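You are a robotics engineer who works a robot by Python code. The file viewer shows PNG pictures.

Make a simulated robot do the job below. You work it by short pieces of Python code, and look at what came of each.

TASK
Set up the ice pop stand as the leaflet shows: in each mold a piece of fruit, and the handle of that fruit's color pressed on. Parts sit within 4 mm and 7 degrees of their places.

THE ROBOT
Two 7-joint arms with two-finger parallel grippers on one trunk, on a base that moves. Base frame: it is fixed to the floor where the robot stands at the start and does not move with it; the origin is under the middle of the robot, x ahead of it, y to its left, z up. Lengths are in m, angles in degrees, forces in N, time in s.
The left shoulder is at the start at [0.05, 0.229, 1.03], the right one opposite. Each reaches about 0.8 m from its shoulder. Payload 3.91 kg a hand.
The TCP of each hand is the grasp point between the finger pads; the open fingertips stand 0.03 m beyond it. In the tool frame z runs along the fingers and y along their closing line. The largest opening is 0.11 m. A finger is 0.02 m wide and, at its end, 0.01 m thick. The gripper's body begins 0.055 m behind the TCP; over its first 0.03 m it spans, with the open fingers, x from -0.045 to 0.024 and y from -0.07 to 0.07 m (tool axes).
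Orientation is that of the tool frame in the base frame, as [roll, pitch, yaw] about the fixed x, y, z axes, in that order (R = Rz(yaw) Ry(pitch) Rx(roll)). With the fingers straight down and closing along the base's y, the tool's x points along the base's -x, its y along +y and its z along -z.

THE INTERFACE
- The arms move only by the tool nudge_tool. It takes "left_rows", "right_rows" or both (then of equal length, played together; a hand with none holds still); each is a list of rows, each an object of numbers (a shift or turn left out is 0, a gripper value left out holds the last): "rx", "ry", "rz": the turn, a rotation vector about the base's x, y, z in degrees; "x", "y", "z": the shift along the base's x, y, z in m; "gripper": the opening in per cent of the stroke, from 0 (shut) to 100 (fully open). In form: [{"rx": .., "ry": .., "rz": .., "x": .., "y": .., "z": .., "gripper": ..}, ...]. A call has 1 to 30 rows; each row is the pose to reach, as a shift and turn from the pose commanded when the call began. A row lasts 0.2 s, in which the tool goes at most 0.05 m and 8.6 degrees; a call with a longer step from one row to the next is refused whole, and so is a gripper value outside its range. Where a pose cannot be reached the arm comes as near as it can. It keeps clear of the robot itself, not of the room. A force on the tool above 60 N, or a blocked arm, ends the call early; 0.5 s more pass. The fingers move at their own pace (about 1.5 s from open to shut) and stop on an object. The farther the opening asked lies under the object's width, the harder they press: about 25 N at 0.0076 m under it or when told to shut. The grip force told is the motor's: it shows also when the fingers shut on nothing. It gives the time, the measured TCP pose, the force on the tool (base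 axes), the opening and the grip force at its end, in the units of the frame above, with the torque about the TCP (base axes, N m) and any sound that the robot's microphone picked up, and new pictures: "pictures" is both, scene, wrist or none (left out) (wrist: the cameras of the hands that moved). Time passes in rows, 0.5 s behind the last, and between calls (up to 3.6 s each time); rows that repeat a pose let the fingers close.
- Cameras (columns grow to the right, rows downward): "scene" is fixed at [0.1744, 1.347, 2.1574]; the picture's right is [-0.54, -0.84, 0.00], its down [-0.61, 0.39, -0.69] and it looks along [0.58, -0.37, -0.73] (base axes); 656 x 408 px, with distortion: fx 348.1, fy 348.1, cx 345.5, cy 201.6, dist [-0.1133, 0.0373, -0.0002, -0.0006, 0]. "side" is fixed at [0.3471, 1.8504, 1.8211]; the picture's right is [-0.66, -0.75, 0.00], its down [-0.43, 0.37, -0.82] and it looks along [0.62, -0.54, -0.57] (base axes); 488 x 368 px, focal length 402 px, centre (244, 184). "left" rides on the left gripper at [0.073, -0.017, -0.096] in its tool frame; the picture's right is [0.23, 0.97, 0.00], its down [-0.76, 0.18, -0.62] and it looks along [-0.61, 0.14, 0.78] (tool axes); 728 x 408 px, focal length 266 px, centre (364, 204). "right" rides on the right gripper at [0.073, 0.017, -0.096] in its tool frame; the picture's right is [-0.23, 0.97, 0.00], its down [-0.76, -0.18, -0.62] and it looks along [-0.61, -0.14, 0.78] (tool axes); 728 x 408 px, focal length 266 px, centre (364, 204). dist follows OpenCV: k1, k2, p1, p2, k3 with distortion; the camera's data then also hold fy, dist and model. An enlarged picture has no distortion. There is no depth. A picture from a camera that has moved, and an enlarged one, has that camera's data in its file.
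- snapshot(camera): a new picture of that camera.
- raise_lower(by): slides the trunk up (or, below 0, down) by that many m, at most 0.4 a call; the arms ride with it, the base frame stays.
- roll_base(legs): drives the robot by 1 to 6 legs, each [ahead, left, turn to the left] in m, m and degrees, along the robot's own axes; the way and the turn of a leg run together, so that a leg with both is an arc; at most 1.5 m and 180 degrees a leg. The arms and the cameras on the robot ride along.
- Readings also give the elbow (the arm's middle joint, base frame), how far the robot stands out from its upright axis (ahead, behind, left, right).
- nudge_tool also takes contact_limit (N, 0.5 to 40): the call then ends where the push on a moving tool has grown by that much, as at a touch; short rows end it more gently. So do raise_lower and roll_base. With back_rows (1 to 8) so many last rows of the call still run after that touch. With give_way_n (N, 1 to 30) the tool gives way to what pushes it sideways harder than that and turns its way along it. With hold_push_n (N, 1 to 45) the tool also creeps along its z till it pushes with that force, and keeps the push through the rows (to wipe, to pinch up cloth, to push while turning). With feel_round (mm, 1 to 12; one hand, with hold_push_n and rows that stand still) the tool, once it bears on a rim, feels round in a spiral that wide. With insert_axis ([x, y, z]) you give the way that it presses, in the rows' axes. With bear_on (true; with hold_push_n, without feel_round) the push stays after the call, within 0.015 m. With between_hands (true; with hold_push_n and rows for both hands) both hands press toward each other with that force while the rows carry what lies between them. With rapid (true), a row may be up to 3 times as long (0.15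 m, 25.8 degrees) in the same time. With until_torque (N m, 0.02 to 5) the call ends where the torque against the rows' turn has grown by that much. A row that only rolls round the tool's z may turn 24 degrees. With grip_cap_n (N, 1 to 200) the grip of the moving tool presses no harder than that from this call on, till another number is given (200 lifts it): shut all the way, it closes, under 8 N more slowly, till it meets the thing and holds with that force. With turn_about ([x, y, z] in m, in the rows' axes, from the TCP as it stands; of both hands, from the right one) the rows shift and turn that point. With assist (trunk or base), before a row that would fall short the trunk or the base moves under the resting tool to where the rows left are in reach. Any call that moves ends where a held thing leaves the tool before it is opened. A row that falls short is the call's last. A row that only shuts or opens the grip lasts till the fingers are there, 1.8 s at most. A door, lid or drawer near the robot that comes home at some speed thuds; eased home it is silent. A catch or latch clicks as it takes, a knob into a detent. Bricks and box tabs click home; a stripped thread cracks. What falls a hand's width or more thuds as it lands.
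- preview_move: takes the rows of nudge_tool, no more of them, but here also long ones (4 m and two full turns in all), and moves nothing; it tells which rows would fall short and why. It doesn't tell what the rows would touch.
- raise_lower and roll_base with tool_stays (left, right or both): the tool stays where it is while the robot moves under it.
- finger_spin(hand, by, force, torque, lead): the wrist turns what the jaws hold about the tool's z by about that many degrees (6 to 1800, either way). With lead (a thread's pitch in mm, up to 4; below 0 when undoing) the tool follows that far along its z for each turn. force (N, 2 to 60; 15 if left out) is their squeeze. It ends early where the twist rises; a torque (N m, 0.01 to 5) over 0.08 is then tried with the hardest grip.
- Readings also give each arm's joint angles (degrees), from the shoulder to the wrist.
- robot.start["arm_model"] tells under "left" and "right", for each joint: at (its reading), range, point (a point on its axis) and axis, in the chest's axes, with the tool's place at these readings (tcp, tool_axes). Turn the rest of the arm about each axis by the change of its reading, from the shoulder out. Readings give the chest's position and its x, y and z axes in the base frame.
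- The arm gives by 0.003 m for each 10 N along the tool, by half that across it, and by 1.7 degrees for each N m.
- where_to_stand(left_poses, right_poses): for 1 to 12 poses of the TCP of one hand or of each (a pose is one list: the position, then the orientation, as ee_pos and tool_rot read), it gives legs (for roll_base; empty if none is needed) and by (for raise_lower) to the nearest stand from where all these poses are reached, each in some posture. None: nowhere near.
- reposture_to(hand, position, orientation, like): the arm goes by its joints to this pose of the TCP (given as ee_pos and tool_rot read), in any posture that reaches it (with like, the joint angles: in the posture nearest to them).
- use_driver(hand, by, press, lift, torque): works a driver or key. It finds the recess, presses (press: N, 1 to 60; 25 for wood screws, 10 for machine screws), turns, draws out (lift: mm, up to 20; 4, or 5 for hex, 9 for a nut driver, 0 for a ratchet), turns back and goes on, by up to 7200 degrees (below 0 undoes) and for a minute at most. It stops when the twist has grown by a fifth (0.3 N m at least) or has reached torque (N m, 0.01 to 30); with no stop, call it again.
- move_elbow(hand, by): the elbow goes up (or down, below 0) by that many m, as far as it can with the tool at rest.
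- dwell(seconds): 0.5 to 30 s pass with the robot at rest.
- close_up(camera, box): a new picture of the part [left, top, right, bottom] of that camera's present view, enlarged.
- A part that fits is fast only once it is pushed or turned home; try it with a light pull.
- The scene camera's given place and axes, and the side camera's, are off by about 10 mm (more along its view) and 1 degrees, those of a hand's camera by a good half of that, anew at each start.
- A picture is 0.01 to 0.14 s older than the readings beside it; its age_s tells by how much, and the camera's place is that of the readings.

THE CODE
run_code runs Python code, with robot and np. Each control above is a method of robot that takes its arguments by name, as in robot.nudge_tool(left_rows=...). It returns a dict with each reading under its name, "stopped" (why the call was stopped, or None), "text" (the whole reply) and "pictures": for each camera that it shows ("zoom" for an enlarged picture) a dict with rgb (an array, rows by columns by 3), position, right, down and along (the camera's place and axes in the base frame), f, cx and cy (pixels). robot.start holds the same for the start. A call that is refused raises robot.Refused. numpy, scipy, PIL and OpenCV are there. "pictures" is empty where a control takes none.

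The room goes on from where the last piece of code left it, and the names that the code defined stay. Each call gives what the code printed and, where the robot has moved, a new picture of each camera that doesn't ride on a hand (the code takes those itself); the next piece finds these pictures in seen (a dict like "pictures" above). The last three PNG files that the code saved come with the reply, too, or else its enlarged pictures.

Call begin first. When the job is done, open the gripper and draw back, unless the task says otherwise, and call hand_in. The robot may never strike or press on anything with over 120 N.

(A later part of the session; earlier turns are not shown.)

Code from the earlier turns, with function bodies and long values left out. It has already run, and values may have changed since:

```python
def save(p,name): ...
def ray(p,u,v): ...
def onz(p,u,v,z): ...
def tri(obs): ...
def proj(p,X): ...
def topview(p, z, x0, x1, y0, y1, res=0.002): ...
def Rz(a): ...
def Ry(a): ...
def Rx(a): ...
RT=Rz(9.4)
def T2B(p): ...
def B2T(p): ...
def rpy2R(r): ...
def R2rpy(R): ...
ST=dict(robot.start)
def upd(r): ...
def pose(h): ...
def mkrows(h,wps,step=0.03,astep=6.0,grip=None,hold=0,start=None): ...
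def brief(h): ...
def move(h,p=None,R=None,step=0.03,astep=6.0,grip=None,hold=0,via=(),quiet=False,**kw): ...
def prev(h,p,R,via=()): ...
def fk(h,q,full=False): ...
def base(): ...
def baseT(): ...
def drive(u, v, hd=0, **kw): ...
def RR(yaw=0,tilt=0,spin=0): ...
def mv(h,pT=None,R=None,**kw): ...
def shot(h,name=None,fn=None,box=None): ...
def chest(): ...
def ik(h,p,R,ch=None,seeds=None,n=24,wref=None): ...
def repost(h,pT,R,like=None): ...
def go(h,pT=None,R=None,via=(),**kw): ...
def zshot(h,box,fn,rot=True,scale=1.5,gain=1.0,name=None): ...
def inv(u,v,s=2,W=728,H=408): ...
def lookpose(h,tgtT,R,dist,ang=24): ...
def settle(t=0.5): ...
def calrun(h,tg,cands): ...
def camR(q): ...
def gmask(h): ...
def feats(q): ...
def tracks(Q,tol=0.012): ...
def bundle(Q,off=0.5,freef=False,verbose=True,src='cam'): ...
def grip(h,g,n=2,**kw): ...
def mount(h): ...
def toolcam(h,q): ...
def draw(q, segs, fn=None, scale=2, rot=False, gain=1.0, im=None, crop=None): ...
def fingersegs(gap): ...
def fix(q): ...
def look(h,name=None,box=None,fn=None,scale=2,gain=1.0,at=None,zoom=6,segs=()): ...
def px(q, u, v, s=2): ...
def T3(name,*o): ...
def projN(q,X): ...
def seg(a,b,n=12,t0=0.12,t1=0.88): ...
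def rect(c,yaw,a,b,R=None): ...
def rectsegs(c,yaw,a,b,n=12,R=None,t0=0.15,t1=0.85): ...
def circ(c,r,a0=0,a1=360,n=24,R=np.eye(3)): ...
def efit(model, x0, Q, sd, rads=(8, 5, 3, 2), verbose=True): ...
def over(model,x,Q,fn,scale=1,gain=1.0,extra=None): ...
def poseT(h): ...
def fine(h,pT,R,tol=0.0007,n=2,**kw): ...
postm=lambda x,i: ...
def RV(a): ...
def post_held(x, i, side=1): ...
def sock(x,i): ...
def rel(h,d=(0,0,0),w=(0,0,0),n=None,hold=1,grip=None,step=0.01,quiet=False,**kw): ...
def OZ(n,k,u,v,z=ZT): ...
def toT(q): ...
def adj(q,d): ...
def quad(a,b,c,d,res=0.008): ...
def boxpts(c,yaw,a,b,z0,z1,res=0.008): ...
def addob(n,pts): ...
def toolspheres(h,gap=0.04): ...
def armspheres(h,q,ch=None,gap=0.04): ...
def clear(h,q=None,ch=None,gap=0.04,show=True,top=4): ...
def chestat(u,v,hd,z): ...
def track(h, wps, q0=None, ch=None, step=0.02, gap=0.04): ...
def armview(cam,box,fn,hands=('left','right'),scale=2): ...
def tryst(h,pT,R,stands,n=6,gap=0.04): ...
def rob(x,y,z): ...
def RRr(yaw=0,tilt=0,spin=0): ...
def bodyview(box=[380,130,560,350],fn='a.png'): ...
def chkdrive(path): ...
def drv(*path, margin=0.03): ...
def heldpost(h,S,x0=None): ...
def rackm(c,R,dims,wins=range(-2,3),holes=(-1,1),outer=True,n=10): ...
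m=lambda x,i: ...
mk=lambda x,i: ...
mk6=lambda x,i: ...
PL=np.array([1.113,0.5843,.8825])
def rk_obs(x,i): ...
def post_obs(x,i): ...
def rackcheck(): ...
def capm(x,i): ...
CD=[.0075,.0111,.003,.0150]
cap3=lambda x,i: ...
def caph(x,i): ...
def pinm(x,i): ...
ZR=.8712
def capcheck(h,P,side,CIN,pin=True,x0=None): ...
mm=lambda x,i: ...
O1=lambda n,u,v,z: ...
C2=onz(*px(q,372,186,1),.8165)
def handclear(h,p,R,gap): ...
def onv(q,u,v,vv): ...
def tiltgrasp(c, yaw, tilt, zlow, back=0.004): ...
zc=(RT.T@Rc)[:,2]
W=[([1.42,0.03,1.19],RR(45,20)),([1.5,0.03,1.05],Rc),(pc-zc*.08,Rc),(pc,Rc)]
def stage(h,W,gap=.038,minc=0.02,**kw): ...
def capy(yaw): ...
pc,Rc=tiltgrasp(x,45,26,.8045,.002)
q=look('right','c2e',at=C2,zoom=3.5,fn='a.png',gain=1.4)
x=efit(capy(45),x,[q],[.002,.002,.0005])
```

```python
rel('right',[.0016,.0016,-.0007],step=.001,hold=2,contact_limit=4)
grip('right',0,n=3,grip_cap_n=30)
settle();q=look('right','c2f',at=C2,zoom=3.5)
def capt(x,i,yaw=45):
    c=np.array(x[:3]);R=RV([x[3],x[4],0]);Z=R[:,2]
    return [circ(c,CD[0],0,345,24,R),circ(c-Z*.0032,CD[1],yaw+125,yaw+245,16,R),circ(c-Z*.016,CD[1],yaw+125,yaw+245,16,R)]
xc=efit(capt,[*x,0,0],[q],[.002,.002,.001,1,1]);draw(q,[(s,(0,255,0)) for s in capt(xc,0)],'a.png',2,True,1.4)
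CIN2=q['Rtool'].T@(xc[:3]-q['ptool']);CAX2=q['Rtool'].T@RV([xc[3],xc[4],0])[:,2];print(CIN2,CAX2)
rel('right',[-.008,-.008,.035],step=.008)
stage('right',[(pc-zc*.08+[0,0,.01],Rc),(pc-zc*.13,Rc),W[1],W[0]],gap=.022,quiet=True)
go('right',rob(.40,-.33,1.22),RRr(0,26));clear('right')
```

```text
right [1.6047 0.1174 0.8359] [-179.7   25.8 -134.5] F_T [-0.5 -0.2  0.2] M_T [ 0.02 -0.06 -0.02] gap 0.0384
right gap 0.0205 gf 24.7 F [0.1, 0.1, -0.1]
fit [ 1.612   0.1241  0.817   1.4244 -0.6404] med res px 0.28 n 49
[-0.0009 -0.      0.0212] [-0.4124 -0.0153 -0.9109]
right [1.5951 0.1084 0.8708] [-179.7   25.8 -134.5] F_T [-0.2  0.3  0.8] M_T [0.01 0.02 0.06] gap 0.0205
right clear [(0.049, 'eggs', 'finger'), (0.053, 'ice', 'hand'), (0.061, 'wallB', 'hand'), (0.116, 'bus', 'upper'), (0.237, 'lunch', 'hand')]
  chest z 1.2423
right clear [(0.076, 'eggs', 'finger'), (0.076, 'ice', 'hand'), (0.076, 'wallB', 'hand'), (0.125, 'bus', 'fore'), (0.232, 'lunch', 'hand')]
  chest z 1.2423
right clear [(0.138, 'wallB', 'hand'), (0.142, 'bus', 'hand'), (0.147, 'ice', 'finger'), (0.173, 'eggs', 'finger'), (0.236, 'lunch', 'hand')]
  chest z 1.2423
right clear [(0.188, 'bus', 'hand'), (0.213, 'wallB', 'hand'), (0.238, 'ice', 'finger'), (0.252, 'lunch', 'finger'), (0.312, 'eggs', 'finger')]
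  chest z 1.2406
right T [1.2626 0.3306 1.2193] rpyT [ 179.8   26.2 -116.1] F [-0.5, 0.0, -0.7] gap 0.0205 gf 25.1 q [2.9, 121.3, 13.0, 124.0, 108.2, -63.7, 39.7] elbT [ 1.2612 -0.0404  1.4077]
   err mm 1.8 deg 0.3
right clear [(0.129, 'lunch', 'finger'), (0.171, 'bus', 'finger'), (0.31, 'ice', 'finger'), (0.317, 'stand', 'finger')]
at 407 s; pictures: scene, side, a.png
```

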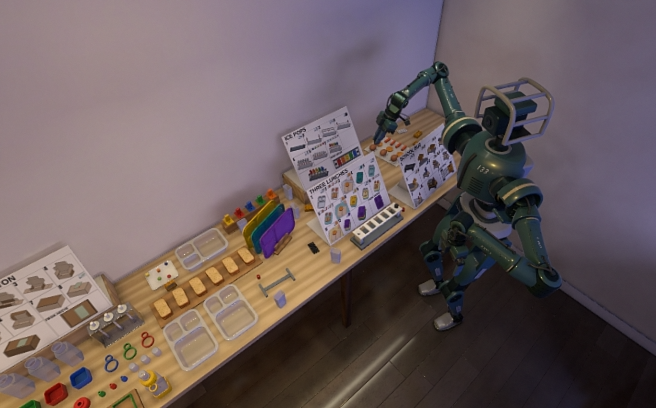

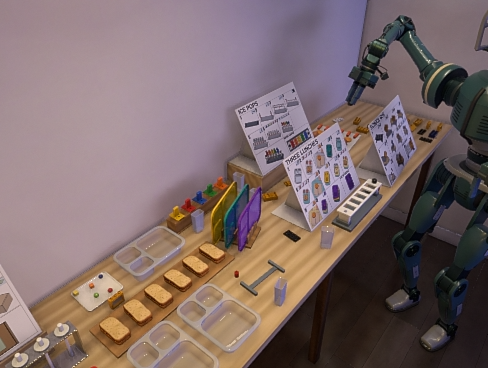

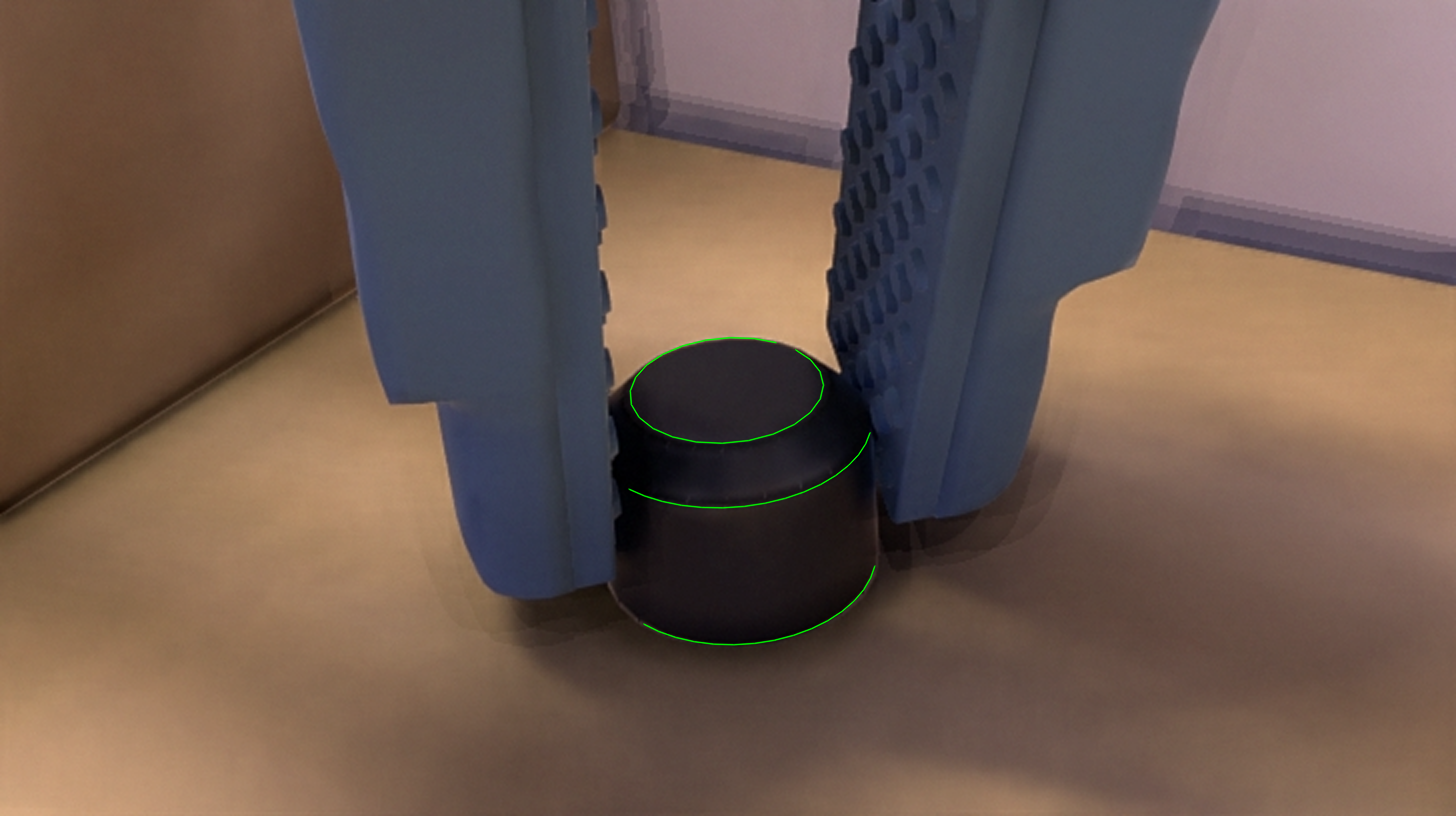

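```python
drv((0.64,0.2,64),(0.64,0.2,0),(0.64,0.78,0))
r=upd(robot.move_elbow(hand='right',by=-0.15));brief('right')
Rh=RR(0,25.5)
def tcpfor(h,target,R,inh): return np.array(target)-(RT.T@R)@inh
p=tcpfor('right',[*PL[:2],.8825+.016+.016],Rh,CIN2)
track('right',[([1.06,0.58,1.05],Rh),(p,Rh)],gap=.022)
go('right',[1.06,0.58,1.05],Rh);go('right',p,Rh,step=.015,hold=2);clear('right',gap=.022);settle()
look('right','cc2',at=PL+[-.005,0,0.003],zoom=2.7,fn='a.png',gain=1.3);
```

```text
drive worst (0.13, 'bus', 'finger', 'right')
baseT (array([0.6429, 0.1995]), 63.9) stands [0.421, 0.295, 0.583, 0.567] chest z 1.2406
baseT (array([0.6426, 0.2013]), 0.40000000000000036) stands [0.421, 0.295, 0.583, 0.567] chest z 1.2403
baseT (array([0.6364, 0.7707]), 0.09999999999999964) stands [0.421, 0.295, 0.583, 0.567] chest z 1.2404
right T [1.0381 0.4434 1.2212] rpyT [ 179.9   26.2 -179.6] F [-0.8, 0.0, 1.2] gap 0.0205 gf 25.1 q [-57.0, 100.9, 86.5, 123.9, 92.9, -91.7, 44.8] elbT [0.7574 0.2467 1.2805]
 track right err 9.5 worst (0.023, 'stand', 'finger') end q [-66. 147.  32. 117.  53. -40. 102.] elbow [0.9405 0.3863 1.3314] end [(0.023, 'stand', 'finger'), (0.104, 'moldB', 'finger'), (0.111, 'lunch', 'finger')]
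right T [1.0621 0.5794 1.0482] rpyT [ 179.7   25.8 -179.9] F [-0.8, -0.4, 0.3] gap 0.0205 gf 24.9 q [-54.7, 133.7, 44.8, 130.4, 68.3, -57.0, 88.1] elbT [0.8815 0.3328 1.3593]
   err mm 2.8 deg 0.5
PREVIEW: right hand would fall short: row 3 (row 3: joint 1, 2 at its end (1 is at the shoulder); short by 0.015 m and 0.0 degrees; another posture of the arm reaches the last pose; with assist the robot looks for a place from which the rows are in reach)
Traceback (most recent call last):
  File "code80", line 8, in <module>
    go('right',[1.06,0.58,1.05],Rh);go('right',p,Rh,step=.015,hold=2);clear('right',gap=.022);settle()
                                    ~~^^^^^^^^^^^^^^^^^^^^^^^^^^^^^^^
  File "code13", line 7, in go
    if 'every row is in reach' not in t: print('PREVIEW:',t); raise Exception('not in reach')
                                                              ^^^^^^^^^^^^^^^^^^^^^^^^^^^^^^^
Exception: not in reach
at 422 s; pictures: scene, side
```

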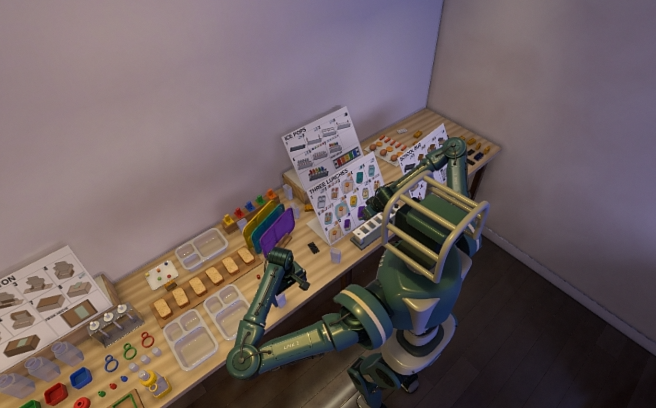

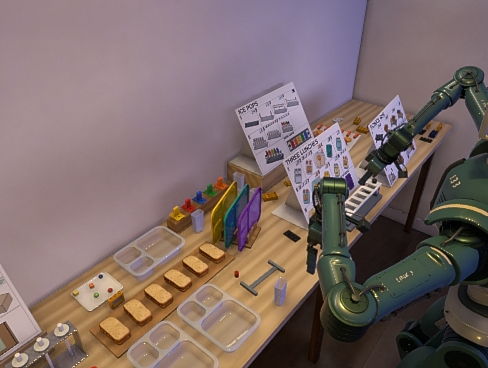

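```python
go('right',[1.03,0.45,1.2],Rh,quiet=True)
repost('right',[1.03,0.45,1.2],Rh,[90,72,-60,125,88,-98,48])
go('right',[1.06,0.58,1.05],Rh);go('right',p,Rh,step=.015,hold=2);clear('right',gap=.022);settle()
look('right','cc2',at=PL+[-.005,0,0.003],zoom=2.7,fn='a.png',gain=1.3);
```

```text
Traceback (most recent call last):
  File "code81", line 3, in <module>
    repost('right',[1.03,0.45,1.2],Rh,[90,72,-60,125,88,-98,48])
    ~~~~~~^^^^^^^^^^^^^^^^^^^^^^^^^^^^^^^^^^^^^^^^^^^^^^^^^^^^^^
  File "code12", line 5, in repost
    r=upd(robot.reposture_to(**kw));brief(h);return r
          ~~~~~~~~~~~~~~~~~~^^^^^^
Refused: it found no way there; nothing moved
at 424 s; pictures: scene, side
```

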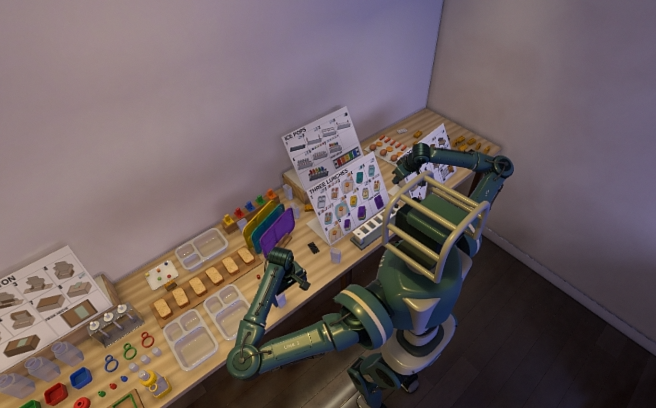

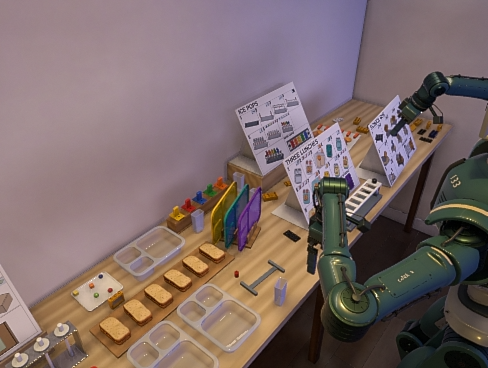

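```python
brief('right')
pp=[1.03,0.45,1.2]
sols=ik('right',T2B(pp),Rh,seeds=[np.array([a,80,20-a,125,88,-95,48.]) for a in(20,45,70,100)],n=0)
for s in sols: print(np.round(s[0]),s[2])
for like in([45,78,-20,125,88,-100,48],[20,85,10,125,90,-95,46],[70,75,-40,125,88,-100,48]):
    try:
        repost('right',pp,Rh,like);break
    except robot.Refused as e: print(like,e)
```

```text
right T [1.0302 0.4502 1.202 ] rpyT [-180.    25.5  179.9] F [-0.2, -0.1, -0.8] gap 0.0205 gf 25.0 q [-20.1, 104.0, 42.9, 127.6, 95.5, -81.5, 47.4] elbT [0.7346 0.2471 1.3184]
[ 90.  79. -61. 128.  88. -96.  48.] [0.7657 0.2431 1.252 ]
[106.  80. -78. 128.  90. -93.  48.] [0.7586 0.2422 1.2654]
[45, 78, -20, 125, 88, -100, 48] it found no way there; nothing moved
right T [1.0305 0.4509 1.2011] rpyT [-179.9   25.3 -179.8] F [0.3, 0.3, -0.2] gap 0.0205 gf 25.3 q [-4.2, 111.7, 22.8, 127.6, 100.0, -72.2, 45.9] elbT [0.717  0.2558 1.3641]
at 426 s; pictures: scene, side
```

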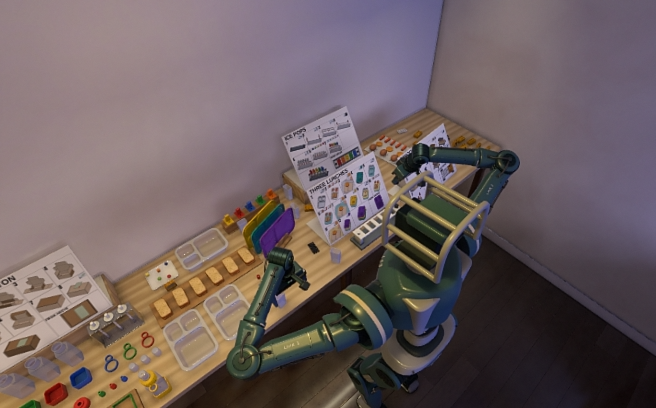

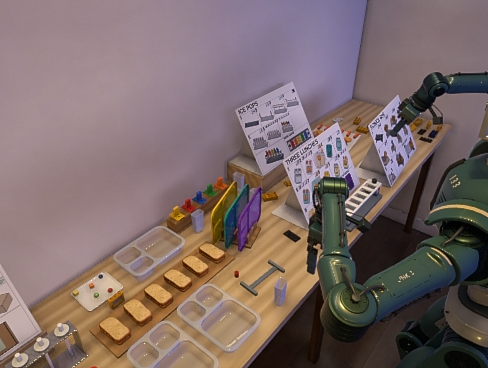

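```python
po=rob(.2,-.58,1.17);Ro=RR(-30,25.5)
go('right',po,Ro)
for s in ik('right',T2B(po),Ro,seeds=[np.array([a,120,20-a,125,95,-90,30.]) for a in(20,45,70,100)],n=0): print(np.round(s[0]),s[2])
r=upd(robot.move_elbow(hand='right',by=-0.2));brief('right')
```

```text
right T [0.8378 0.189  1.1673] rpyT [179.9  25.4 150. ] F [0.2, -0.4, -0.3] gap 0.0205 gf 25.6 q [-49.9, 52.6, 95.3, 120.6, 77.2, -110.0, 15.9] elbT [0.5574 0.2832 1.1315]
   err mm 3.5 deg 0.1
[ 90. 133. -69. 121.  93. -84.  18.] [0.4907 0.3041 1.246 ]
right T [0.8402 0.1899 1.1671] rpyT [179.7  25.6 149.6] F [0.3, -0.4, 0.2] gap 0.0205 gf 25.6 q [-42.3, 52.9, 91.9, 120.6, 74.2, -114.4, 14.9] elbT [0.5754 0.2844 1.1121]
at 429 s; pictures: scene, side
```

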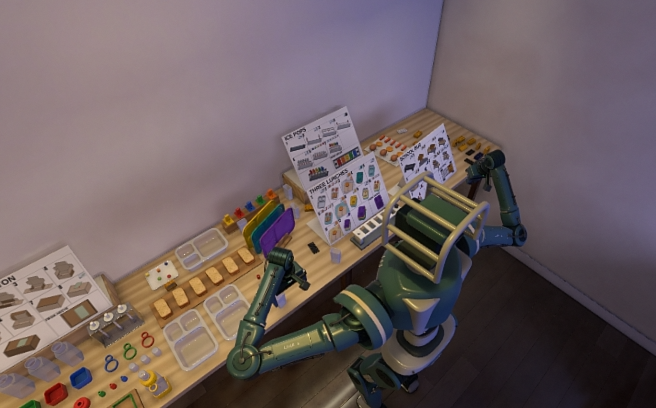

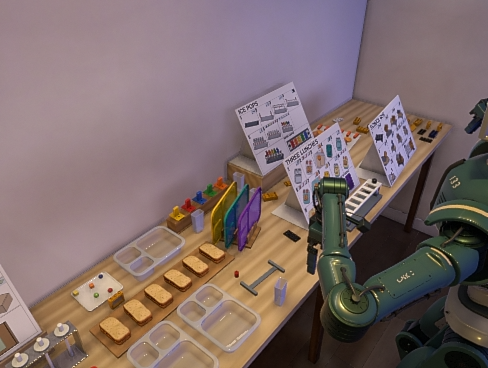

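```python
done=False
for pz,R_,like in[(po,Ro,[90,133,-69,121,93,-84,18]),(rob(.36,-.3,1.2),Rh,[100,72,-70,130,88,-98,55]),(rob(.3,-.45,1.2),RR(-15,25),[90,105,-65,128,90,-92,35]),(rob(.38,-.27,1.21),RR(0,30),[100,68,-65,129,87,-100,58])]:
    try:
        repost('right',pz,R_,like)
        if ST['right_joint angles'][0]>50: done=True;break
    except robot.Refused as e: print(like,e)
print(done)
```

```text
[90, 133, -69, 121, 93, -84, 18] it found no way there; nothing moved
right T [0.9981 0.4707 1.2022] rpyT [-179.9   25.7  179.9] F [0.1, 0.2, 0.2] gap 0.0205 gf 25.2 q [82.9, 80.1, -52.8, 136.1, 89.6, -97.4, 54.6] elbT [0.7624 0.2421 1.2573]
True
at 435 s; pictures: scene, side
```

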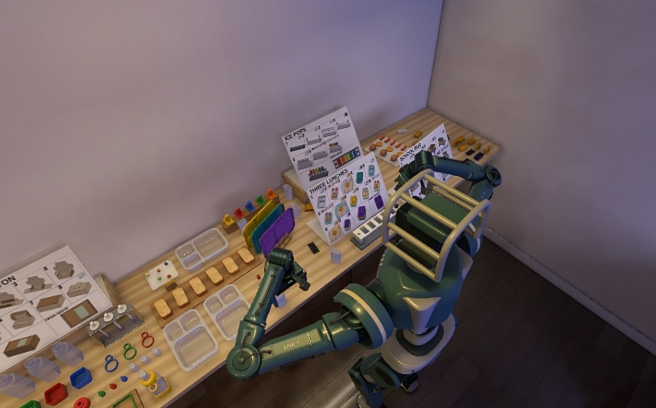

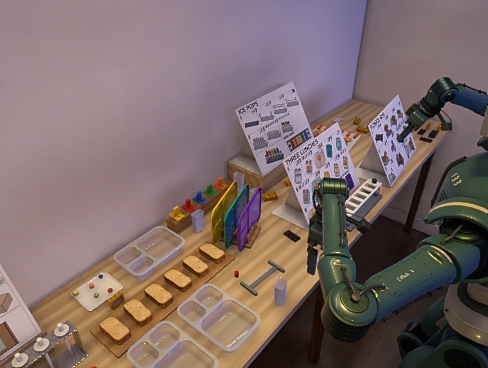

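```python
go('right',[1.06,0.58,1.05],Rh);go('right',p,Rh,step=.015,hold=2);clear('right',gap=.022);settle()
q=look('right','cc2',at=PL+[-.005,0,0.003],zoom=2.7)
CH=.0158
def capt(x,i,yaw=0):
    c=np.array(x[:3]);R=RV([x[3],x[4],0]);Z=R[:,2]
    return [circ(c,CD[0],0,345,24,R),circ(c-Z*.0032,CD[1],yaw+125,yaw+245,16,R),circ(c-Z*CH,CD[1],yaw+120,yaw+250,16,R)]
def capcheck2(x0=None,pin=True):
    p,R=poseT('right');q=look('right','cc2',at=(p+R@CIN2+PL)/2-[0.005,0,.012],zoom=2.7)
    xc=efit(capt,[*(q['ptool']+q['Rtool']@CIN2),0,0],[q],[.001,.001,.0007,1,1]);bot=xc[:3]-RV([xc[3],xc[4],0])[:,2]*CH
    def rm(x,i):
        c=np.array([x[0],x[1],ZR]);W=lambda a,b,z=0:c+Rz(x[2])@np.array([a,-b,z])
        return [seg(W(-.0295,-.0142),W(-.0295,.03),20,.05,.95),seg(W(-.0295,-.0142,-.005),W(-.0295,.03,-.005),10,.05,.95),seg(W(-.0295,-.0142),W(-.008,-.0142),12,.1,1),seg(W(-.02245,.0221),W(-.008,.0221),10,.1,1),seg(W(-.02245,.0221),W(-.02245,.05),12),seg(W(-.02245,.0501),W(.02,.0501),12)]
    xr=efit(rm,[PL[0]+.0007,PL[1]-.0005,0] if x0 is None else x0,[q],[.002,.002,.3],rads=(6,4,3,2));sg=capt(xc,0)+rm(xr,0);xp=None
    if pin:
        xp=efit(pinm,[*xr[:2],PL[2]],[q],[.001,.001,.0003],rads=(8,4,2));sg+=pinm(xp,0);print('pin-hole',(xp[:2]-xr[:2])*1000)
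    print('cap bottom',bot,'hole',xr,'pin',xp)
    draw(q,[(s,(0,255,0)) for s in sg],'a.png',2,True,1.3);return bot,xr,xp
bot,xr,xp=capcheck2()
```

```text
right T [1.0574 0.5811 1.0493] rpyT [-179.9   25.5 -179.6] F [0.2, -0.5, -0.3] gap 0.0205 gf 25.2 q [66.4, 54.9, -71.7, 130.6, 54.7, -89.8, 71.3] elbT [0.8702 0.304  1.1857]
   err mm 2.9 deg 0.4
right T [1.1051 0.5825 0.9316] rpyT [179.8  25.  179.7] F [-0.2, 0.2, 0.2] gap 0.0205 gf 25.0 q [57.1, 49.0, -79.2, 113.1, 41.6, -74.4, 67.9] elbT [0.8766 0.3235 1.1406]
   err mm 3.1 deg 0.6
right clear [(0.015, 'stand', 'finger'), (0.098, 'moldB', 'finger'), (0.102, 'lunch', 'finger'), (0.264, 'bus', 'fore')]
fit [1.1144 0.5827 0.9136 1.0061 1.2108] med res px 0.37 n 54
fit [ 1.1136  0.5839 -0.5081] med res px 0.22 n 66
fit [1.1127 0.5838 0.8822] med res px 0.23 n 20
pin-hole [-0.8342 -0.0281]
cap bottom [1.1141 0.583  0.8978] hole [ 1.1136  0.5839 -0.5081] pin [1.1127 0.5838 0.8822]
at 440 s; pictures: scene, side, a.png
```

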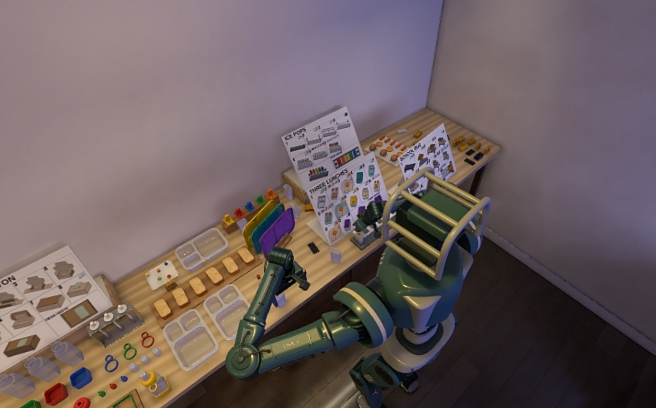

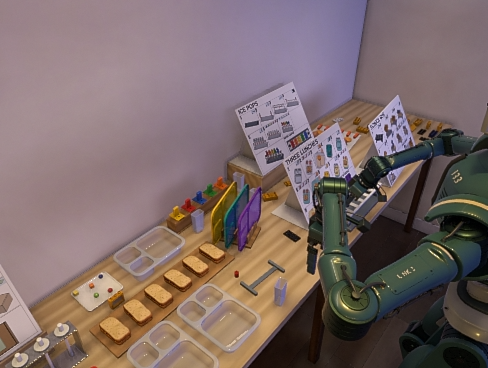

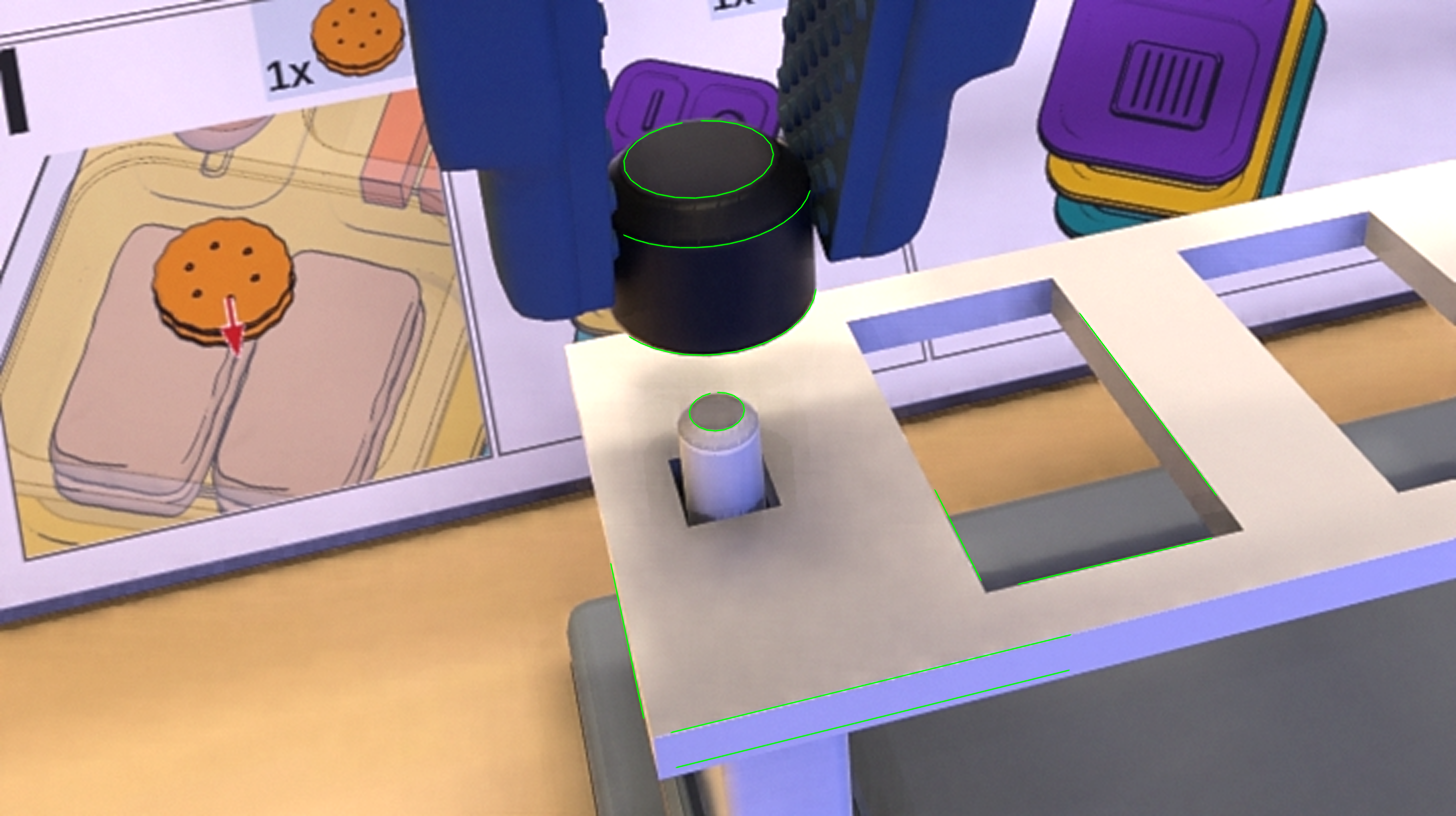

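```python
ZR=.8716
rel('right',[*(xp[:2]-bot[:2]),-.010],step=.004,hold=2);settle()
Rl=RR(-90,30)
go('left',[1.10,0.80,1.05],Rl,quiet=True);go('left',[1.11,0.77,0.98],Rl);settle();clear('left',gap=.11)
bot,xr,xp=capcheck2(xr)
q=look('left','cc3',at=PL+[0,0,.005],zoom=6,fn='b.png',gain=1.3)
```

```text
right [1.1042 0.5856 0.9223] [179.7  25.  179.7] F_T [ 0.3  0.5 -0.7] M_T [-0.   -0.02 -0.03] gap 0.0205
left T [1.1069 0.7709 0.9814] rpyT [179.7  30.1  90.5] F [0.3, -0.2, 0.0] gap 0.1099 gf 0.1 q [65.2, 26.1, -76.1, 91.5, 82.4, -66.3, -30.5] elbT [0.9456 1.1185 1.1373]
   err mm 3.5 deg 0.7
left clear [(0.072, 'moldB', 'finger'), (0.098, 'lunch', 'finger'), (0.167, 'stand', 'finger'), (0.171, 'moldA', 'hand')]
fit [1.1139 0.5854 0.9034 0.5795 1.0376] med res px 0.46 n 51
fit [ 1.1136  0.5847 -0.5895] med res px 0.29 n 64
fit [1.1114 0.5846 0.8824] med res px 0.56 n 7
pin-hole [-2.1921 -0.1304]
cap bottom [1.1136 0.5856 0.8876] hole [ 1.1136  0.5847 -0.5895] pin [1.1114 0.5846 0.8824]
at 447 s; pictures: scene, side, a.png, b.png
```

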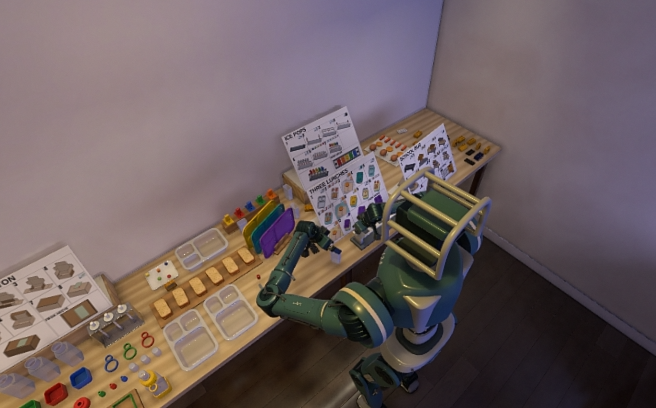

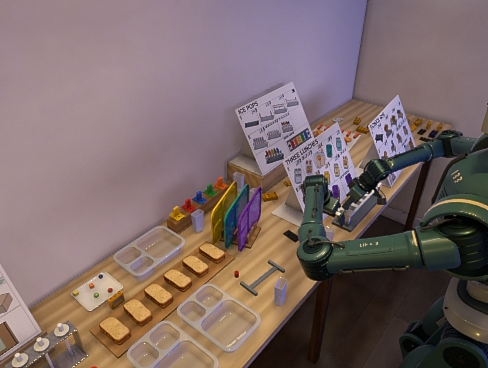

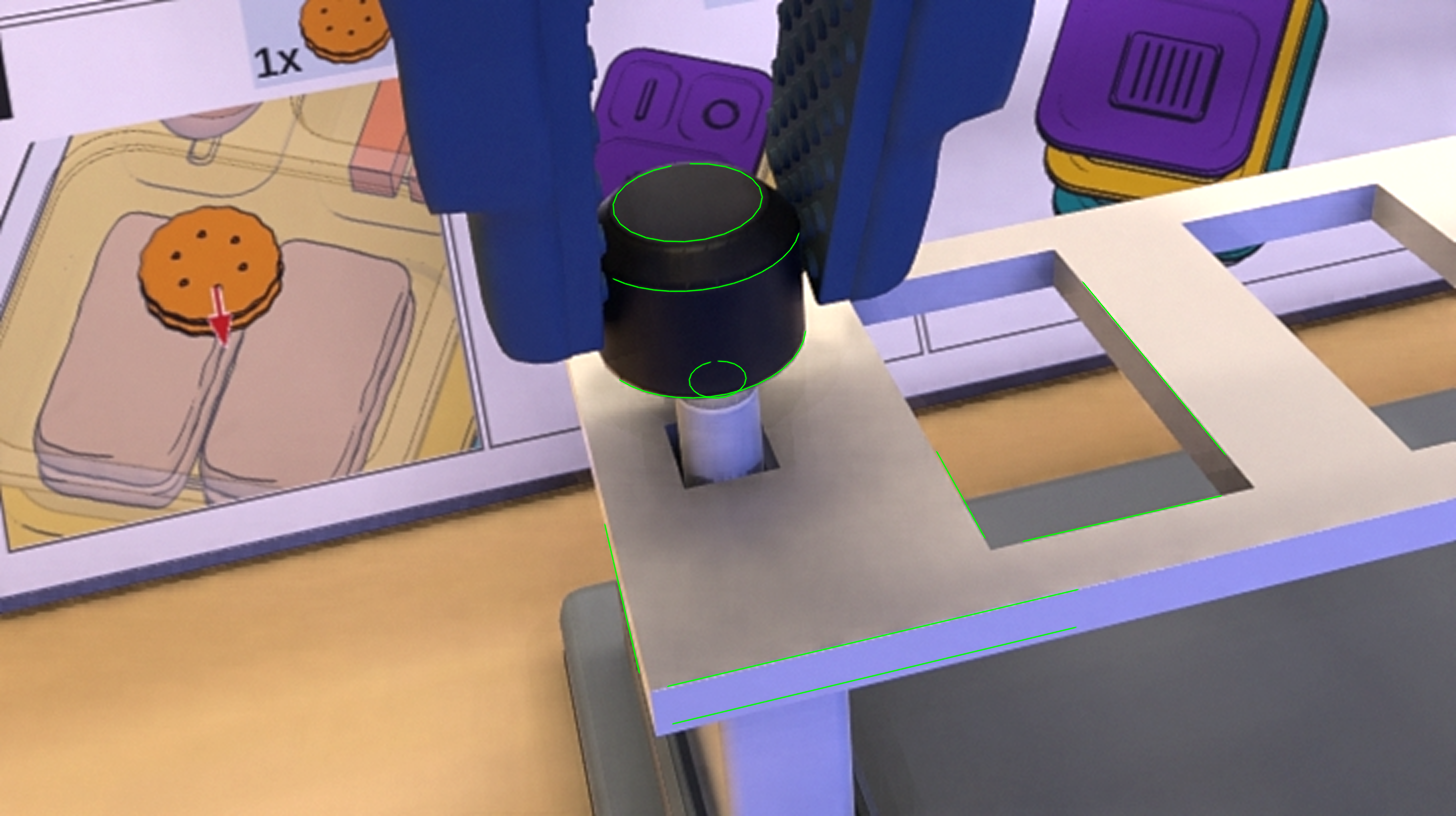

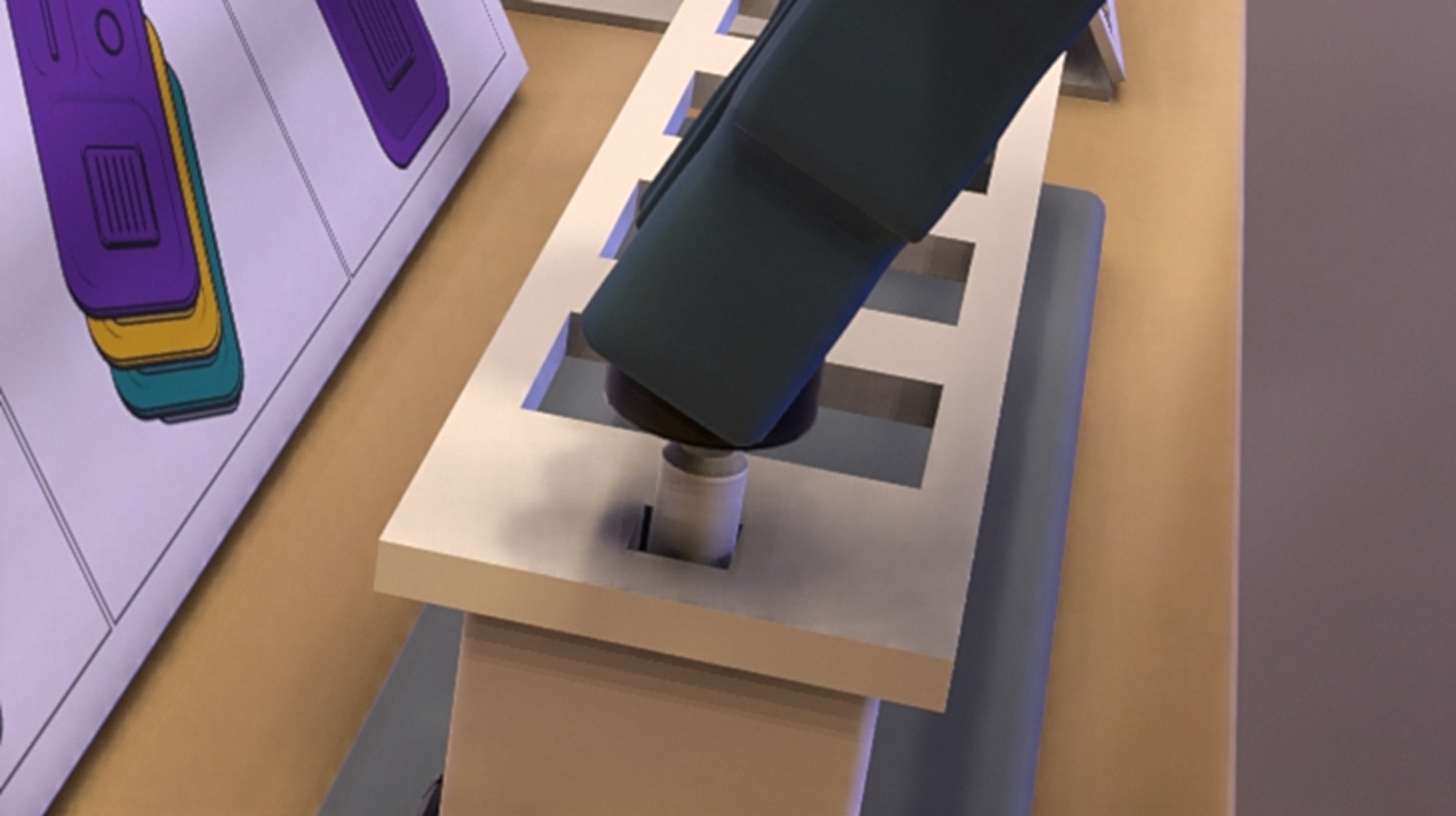

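```python
rel('right',[-.0002,-.0009,-.002],step=.001,hold=2)
r=rel('right',[0,0,-.018],step=.001,contact_limit=4)
bot,xr,_=capcheck2(xr,False)
q=look('left','cc3',at=PL+[0,0,.005],zoom=6,fn='b.png',gain=1.3)
```

```text
right [1.1042 0.5832 0.9203] [179.8  25.  179.6] F_T [-0.2  0.4 -0.1] M_T [ 0.   -0.04  0.02] gap 0.0205
STOPPED: stopped in row 19 (right hand): the force on the tool changed by as much as was asked; the commanded pose now lies on the row's line, as far along as the tool got
right [1.1032 0.5835 0.9061] [179.8  25.4 179.8] F_T [ 0.3 -0.2  0.7] M_T [-0.03 -0.02  0.01] gap 0.0205
fit [ 1.113   0.5834  0.8877  1.0336 -0.1955] med res px 0.46 n 52
fit [ 1.1133  0.5841 -0.508 ] med res px 0.29 n 64
cap bottom [1.1131 0.5837 0.8719] hole [ 1.1133  0.5841 -0.508 ] pin None
at 452 s; pictures: scene, side, a.png, b.png
```

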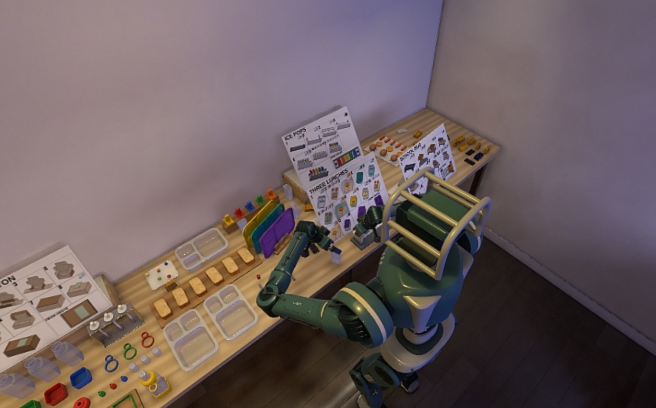

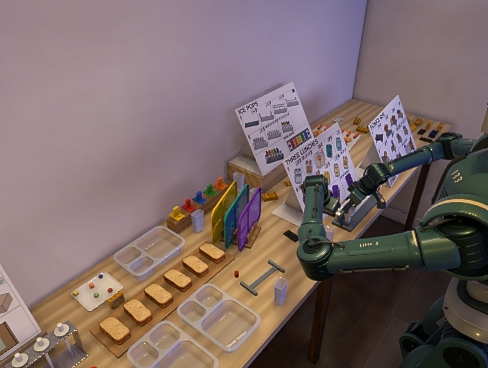

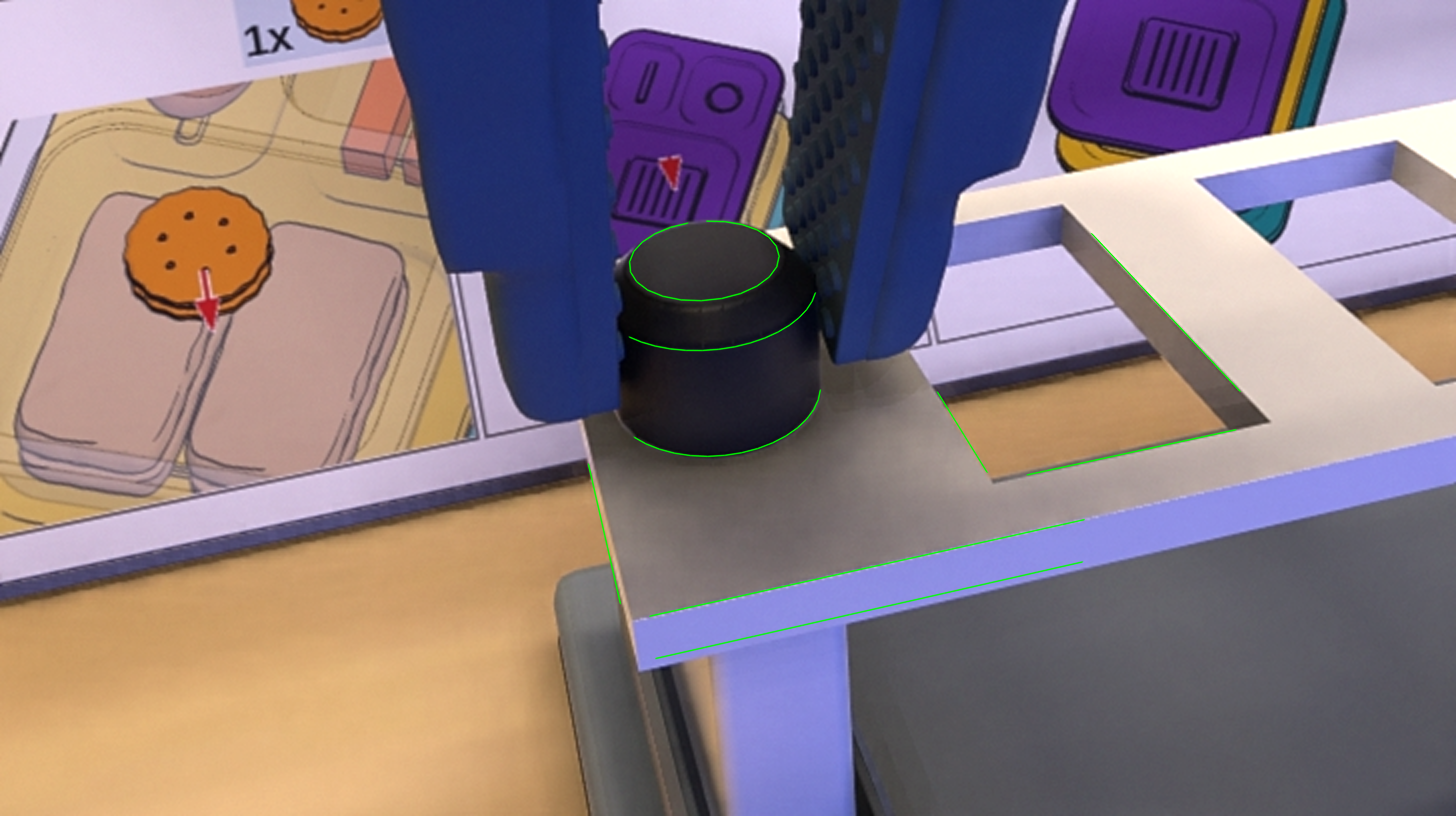

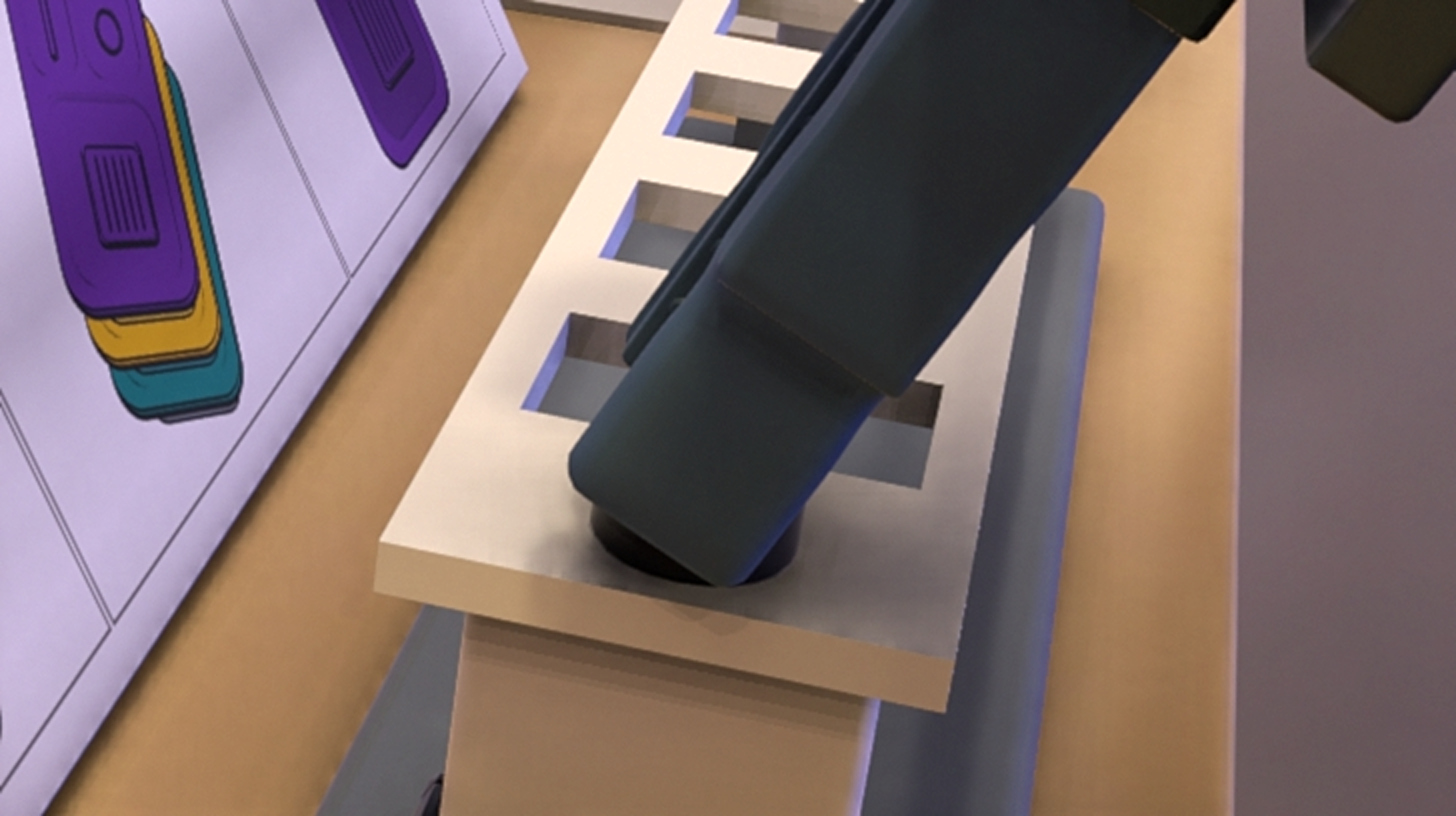

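```python
r=rel('right',[0,0,-.009],step=.0007,contact_limit=18)
for i in range(2): r=rel('right',[0,0,.002],step=.0005,contact_limit=3,hold=3)
q=look('left','cc4',at=PL+[0,0,.005],zoom=6,fn='b.png',gain=1.3)
```

```text
right [1.1051 0.5839 0.906 ] [179.8  26.  179.9] F_T [-2.9 -1.6 16.5] M_T [ 0.01 -0.13 -0.01] gap 0.0206
right [1.1051 0.584  0.906 ] [179.8  26.  179.8] F_T [-1.  -0.5 12.5] M_T [-0.05 -0.17 -0.01] gap 0.0205
right [1.1051 0.584  0.9061] [179.7  25.8 179.7] F_T [-0.4  0.6  6.9] M_T [ 0.02 -0.14  0.01] gap 0.0205
at 458 s; pictures: scene, side, b.png
```

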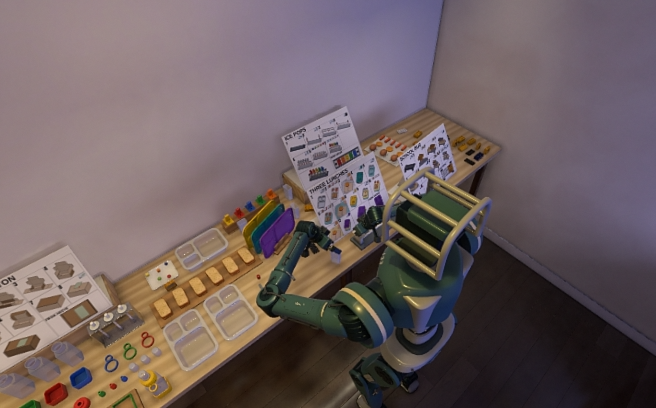

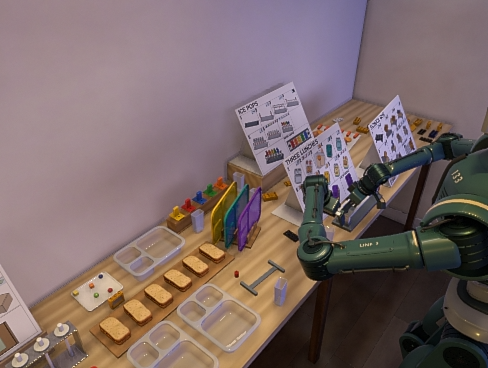

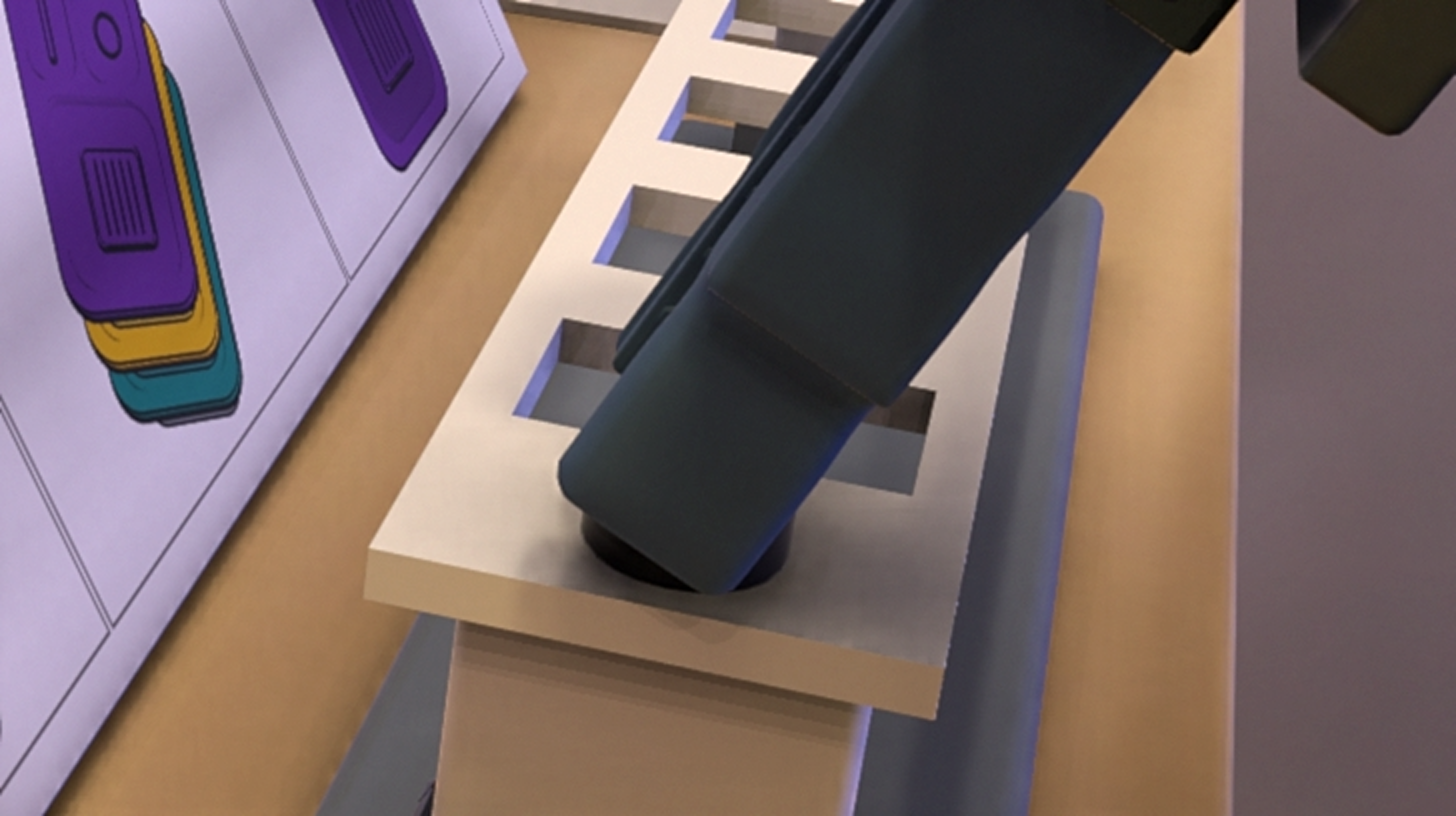

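```python
r=rel('right',[0,0,.003],step=.0005,hold=3)
r=rel('right',[0,0,.003],step=.0005,contact_limit=3,hold=3)
q=look('left','cc4',at=PL+[0,0,.005],zoom=6,fn='b.png',gain=1.3)
```

```text
right [1.1048 0.5839 0.9062] [179.7  25.6 179.7] F_T [1.5 1.1 2. ] M_T [ 0.1  -0.14  0.01] gap 0.0205
right [1.1033 0.5832 0.9068] [179.7  25.3 179.7] F_T [ 1.2  1.5 -0.1] M_T [ 0.07 -0.04  0.01] gap 0.0205
at 463 s; pictures: scene, side, b.png
```

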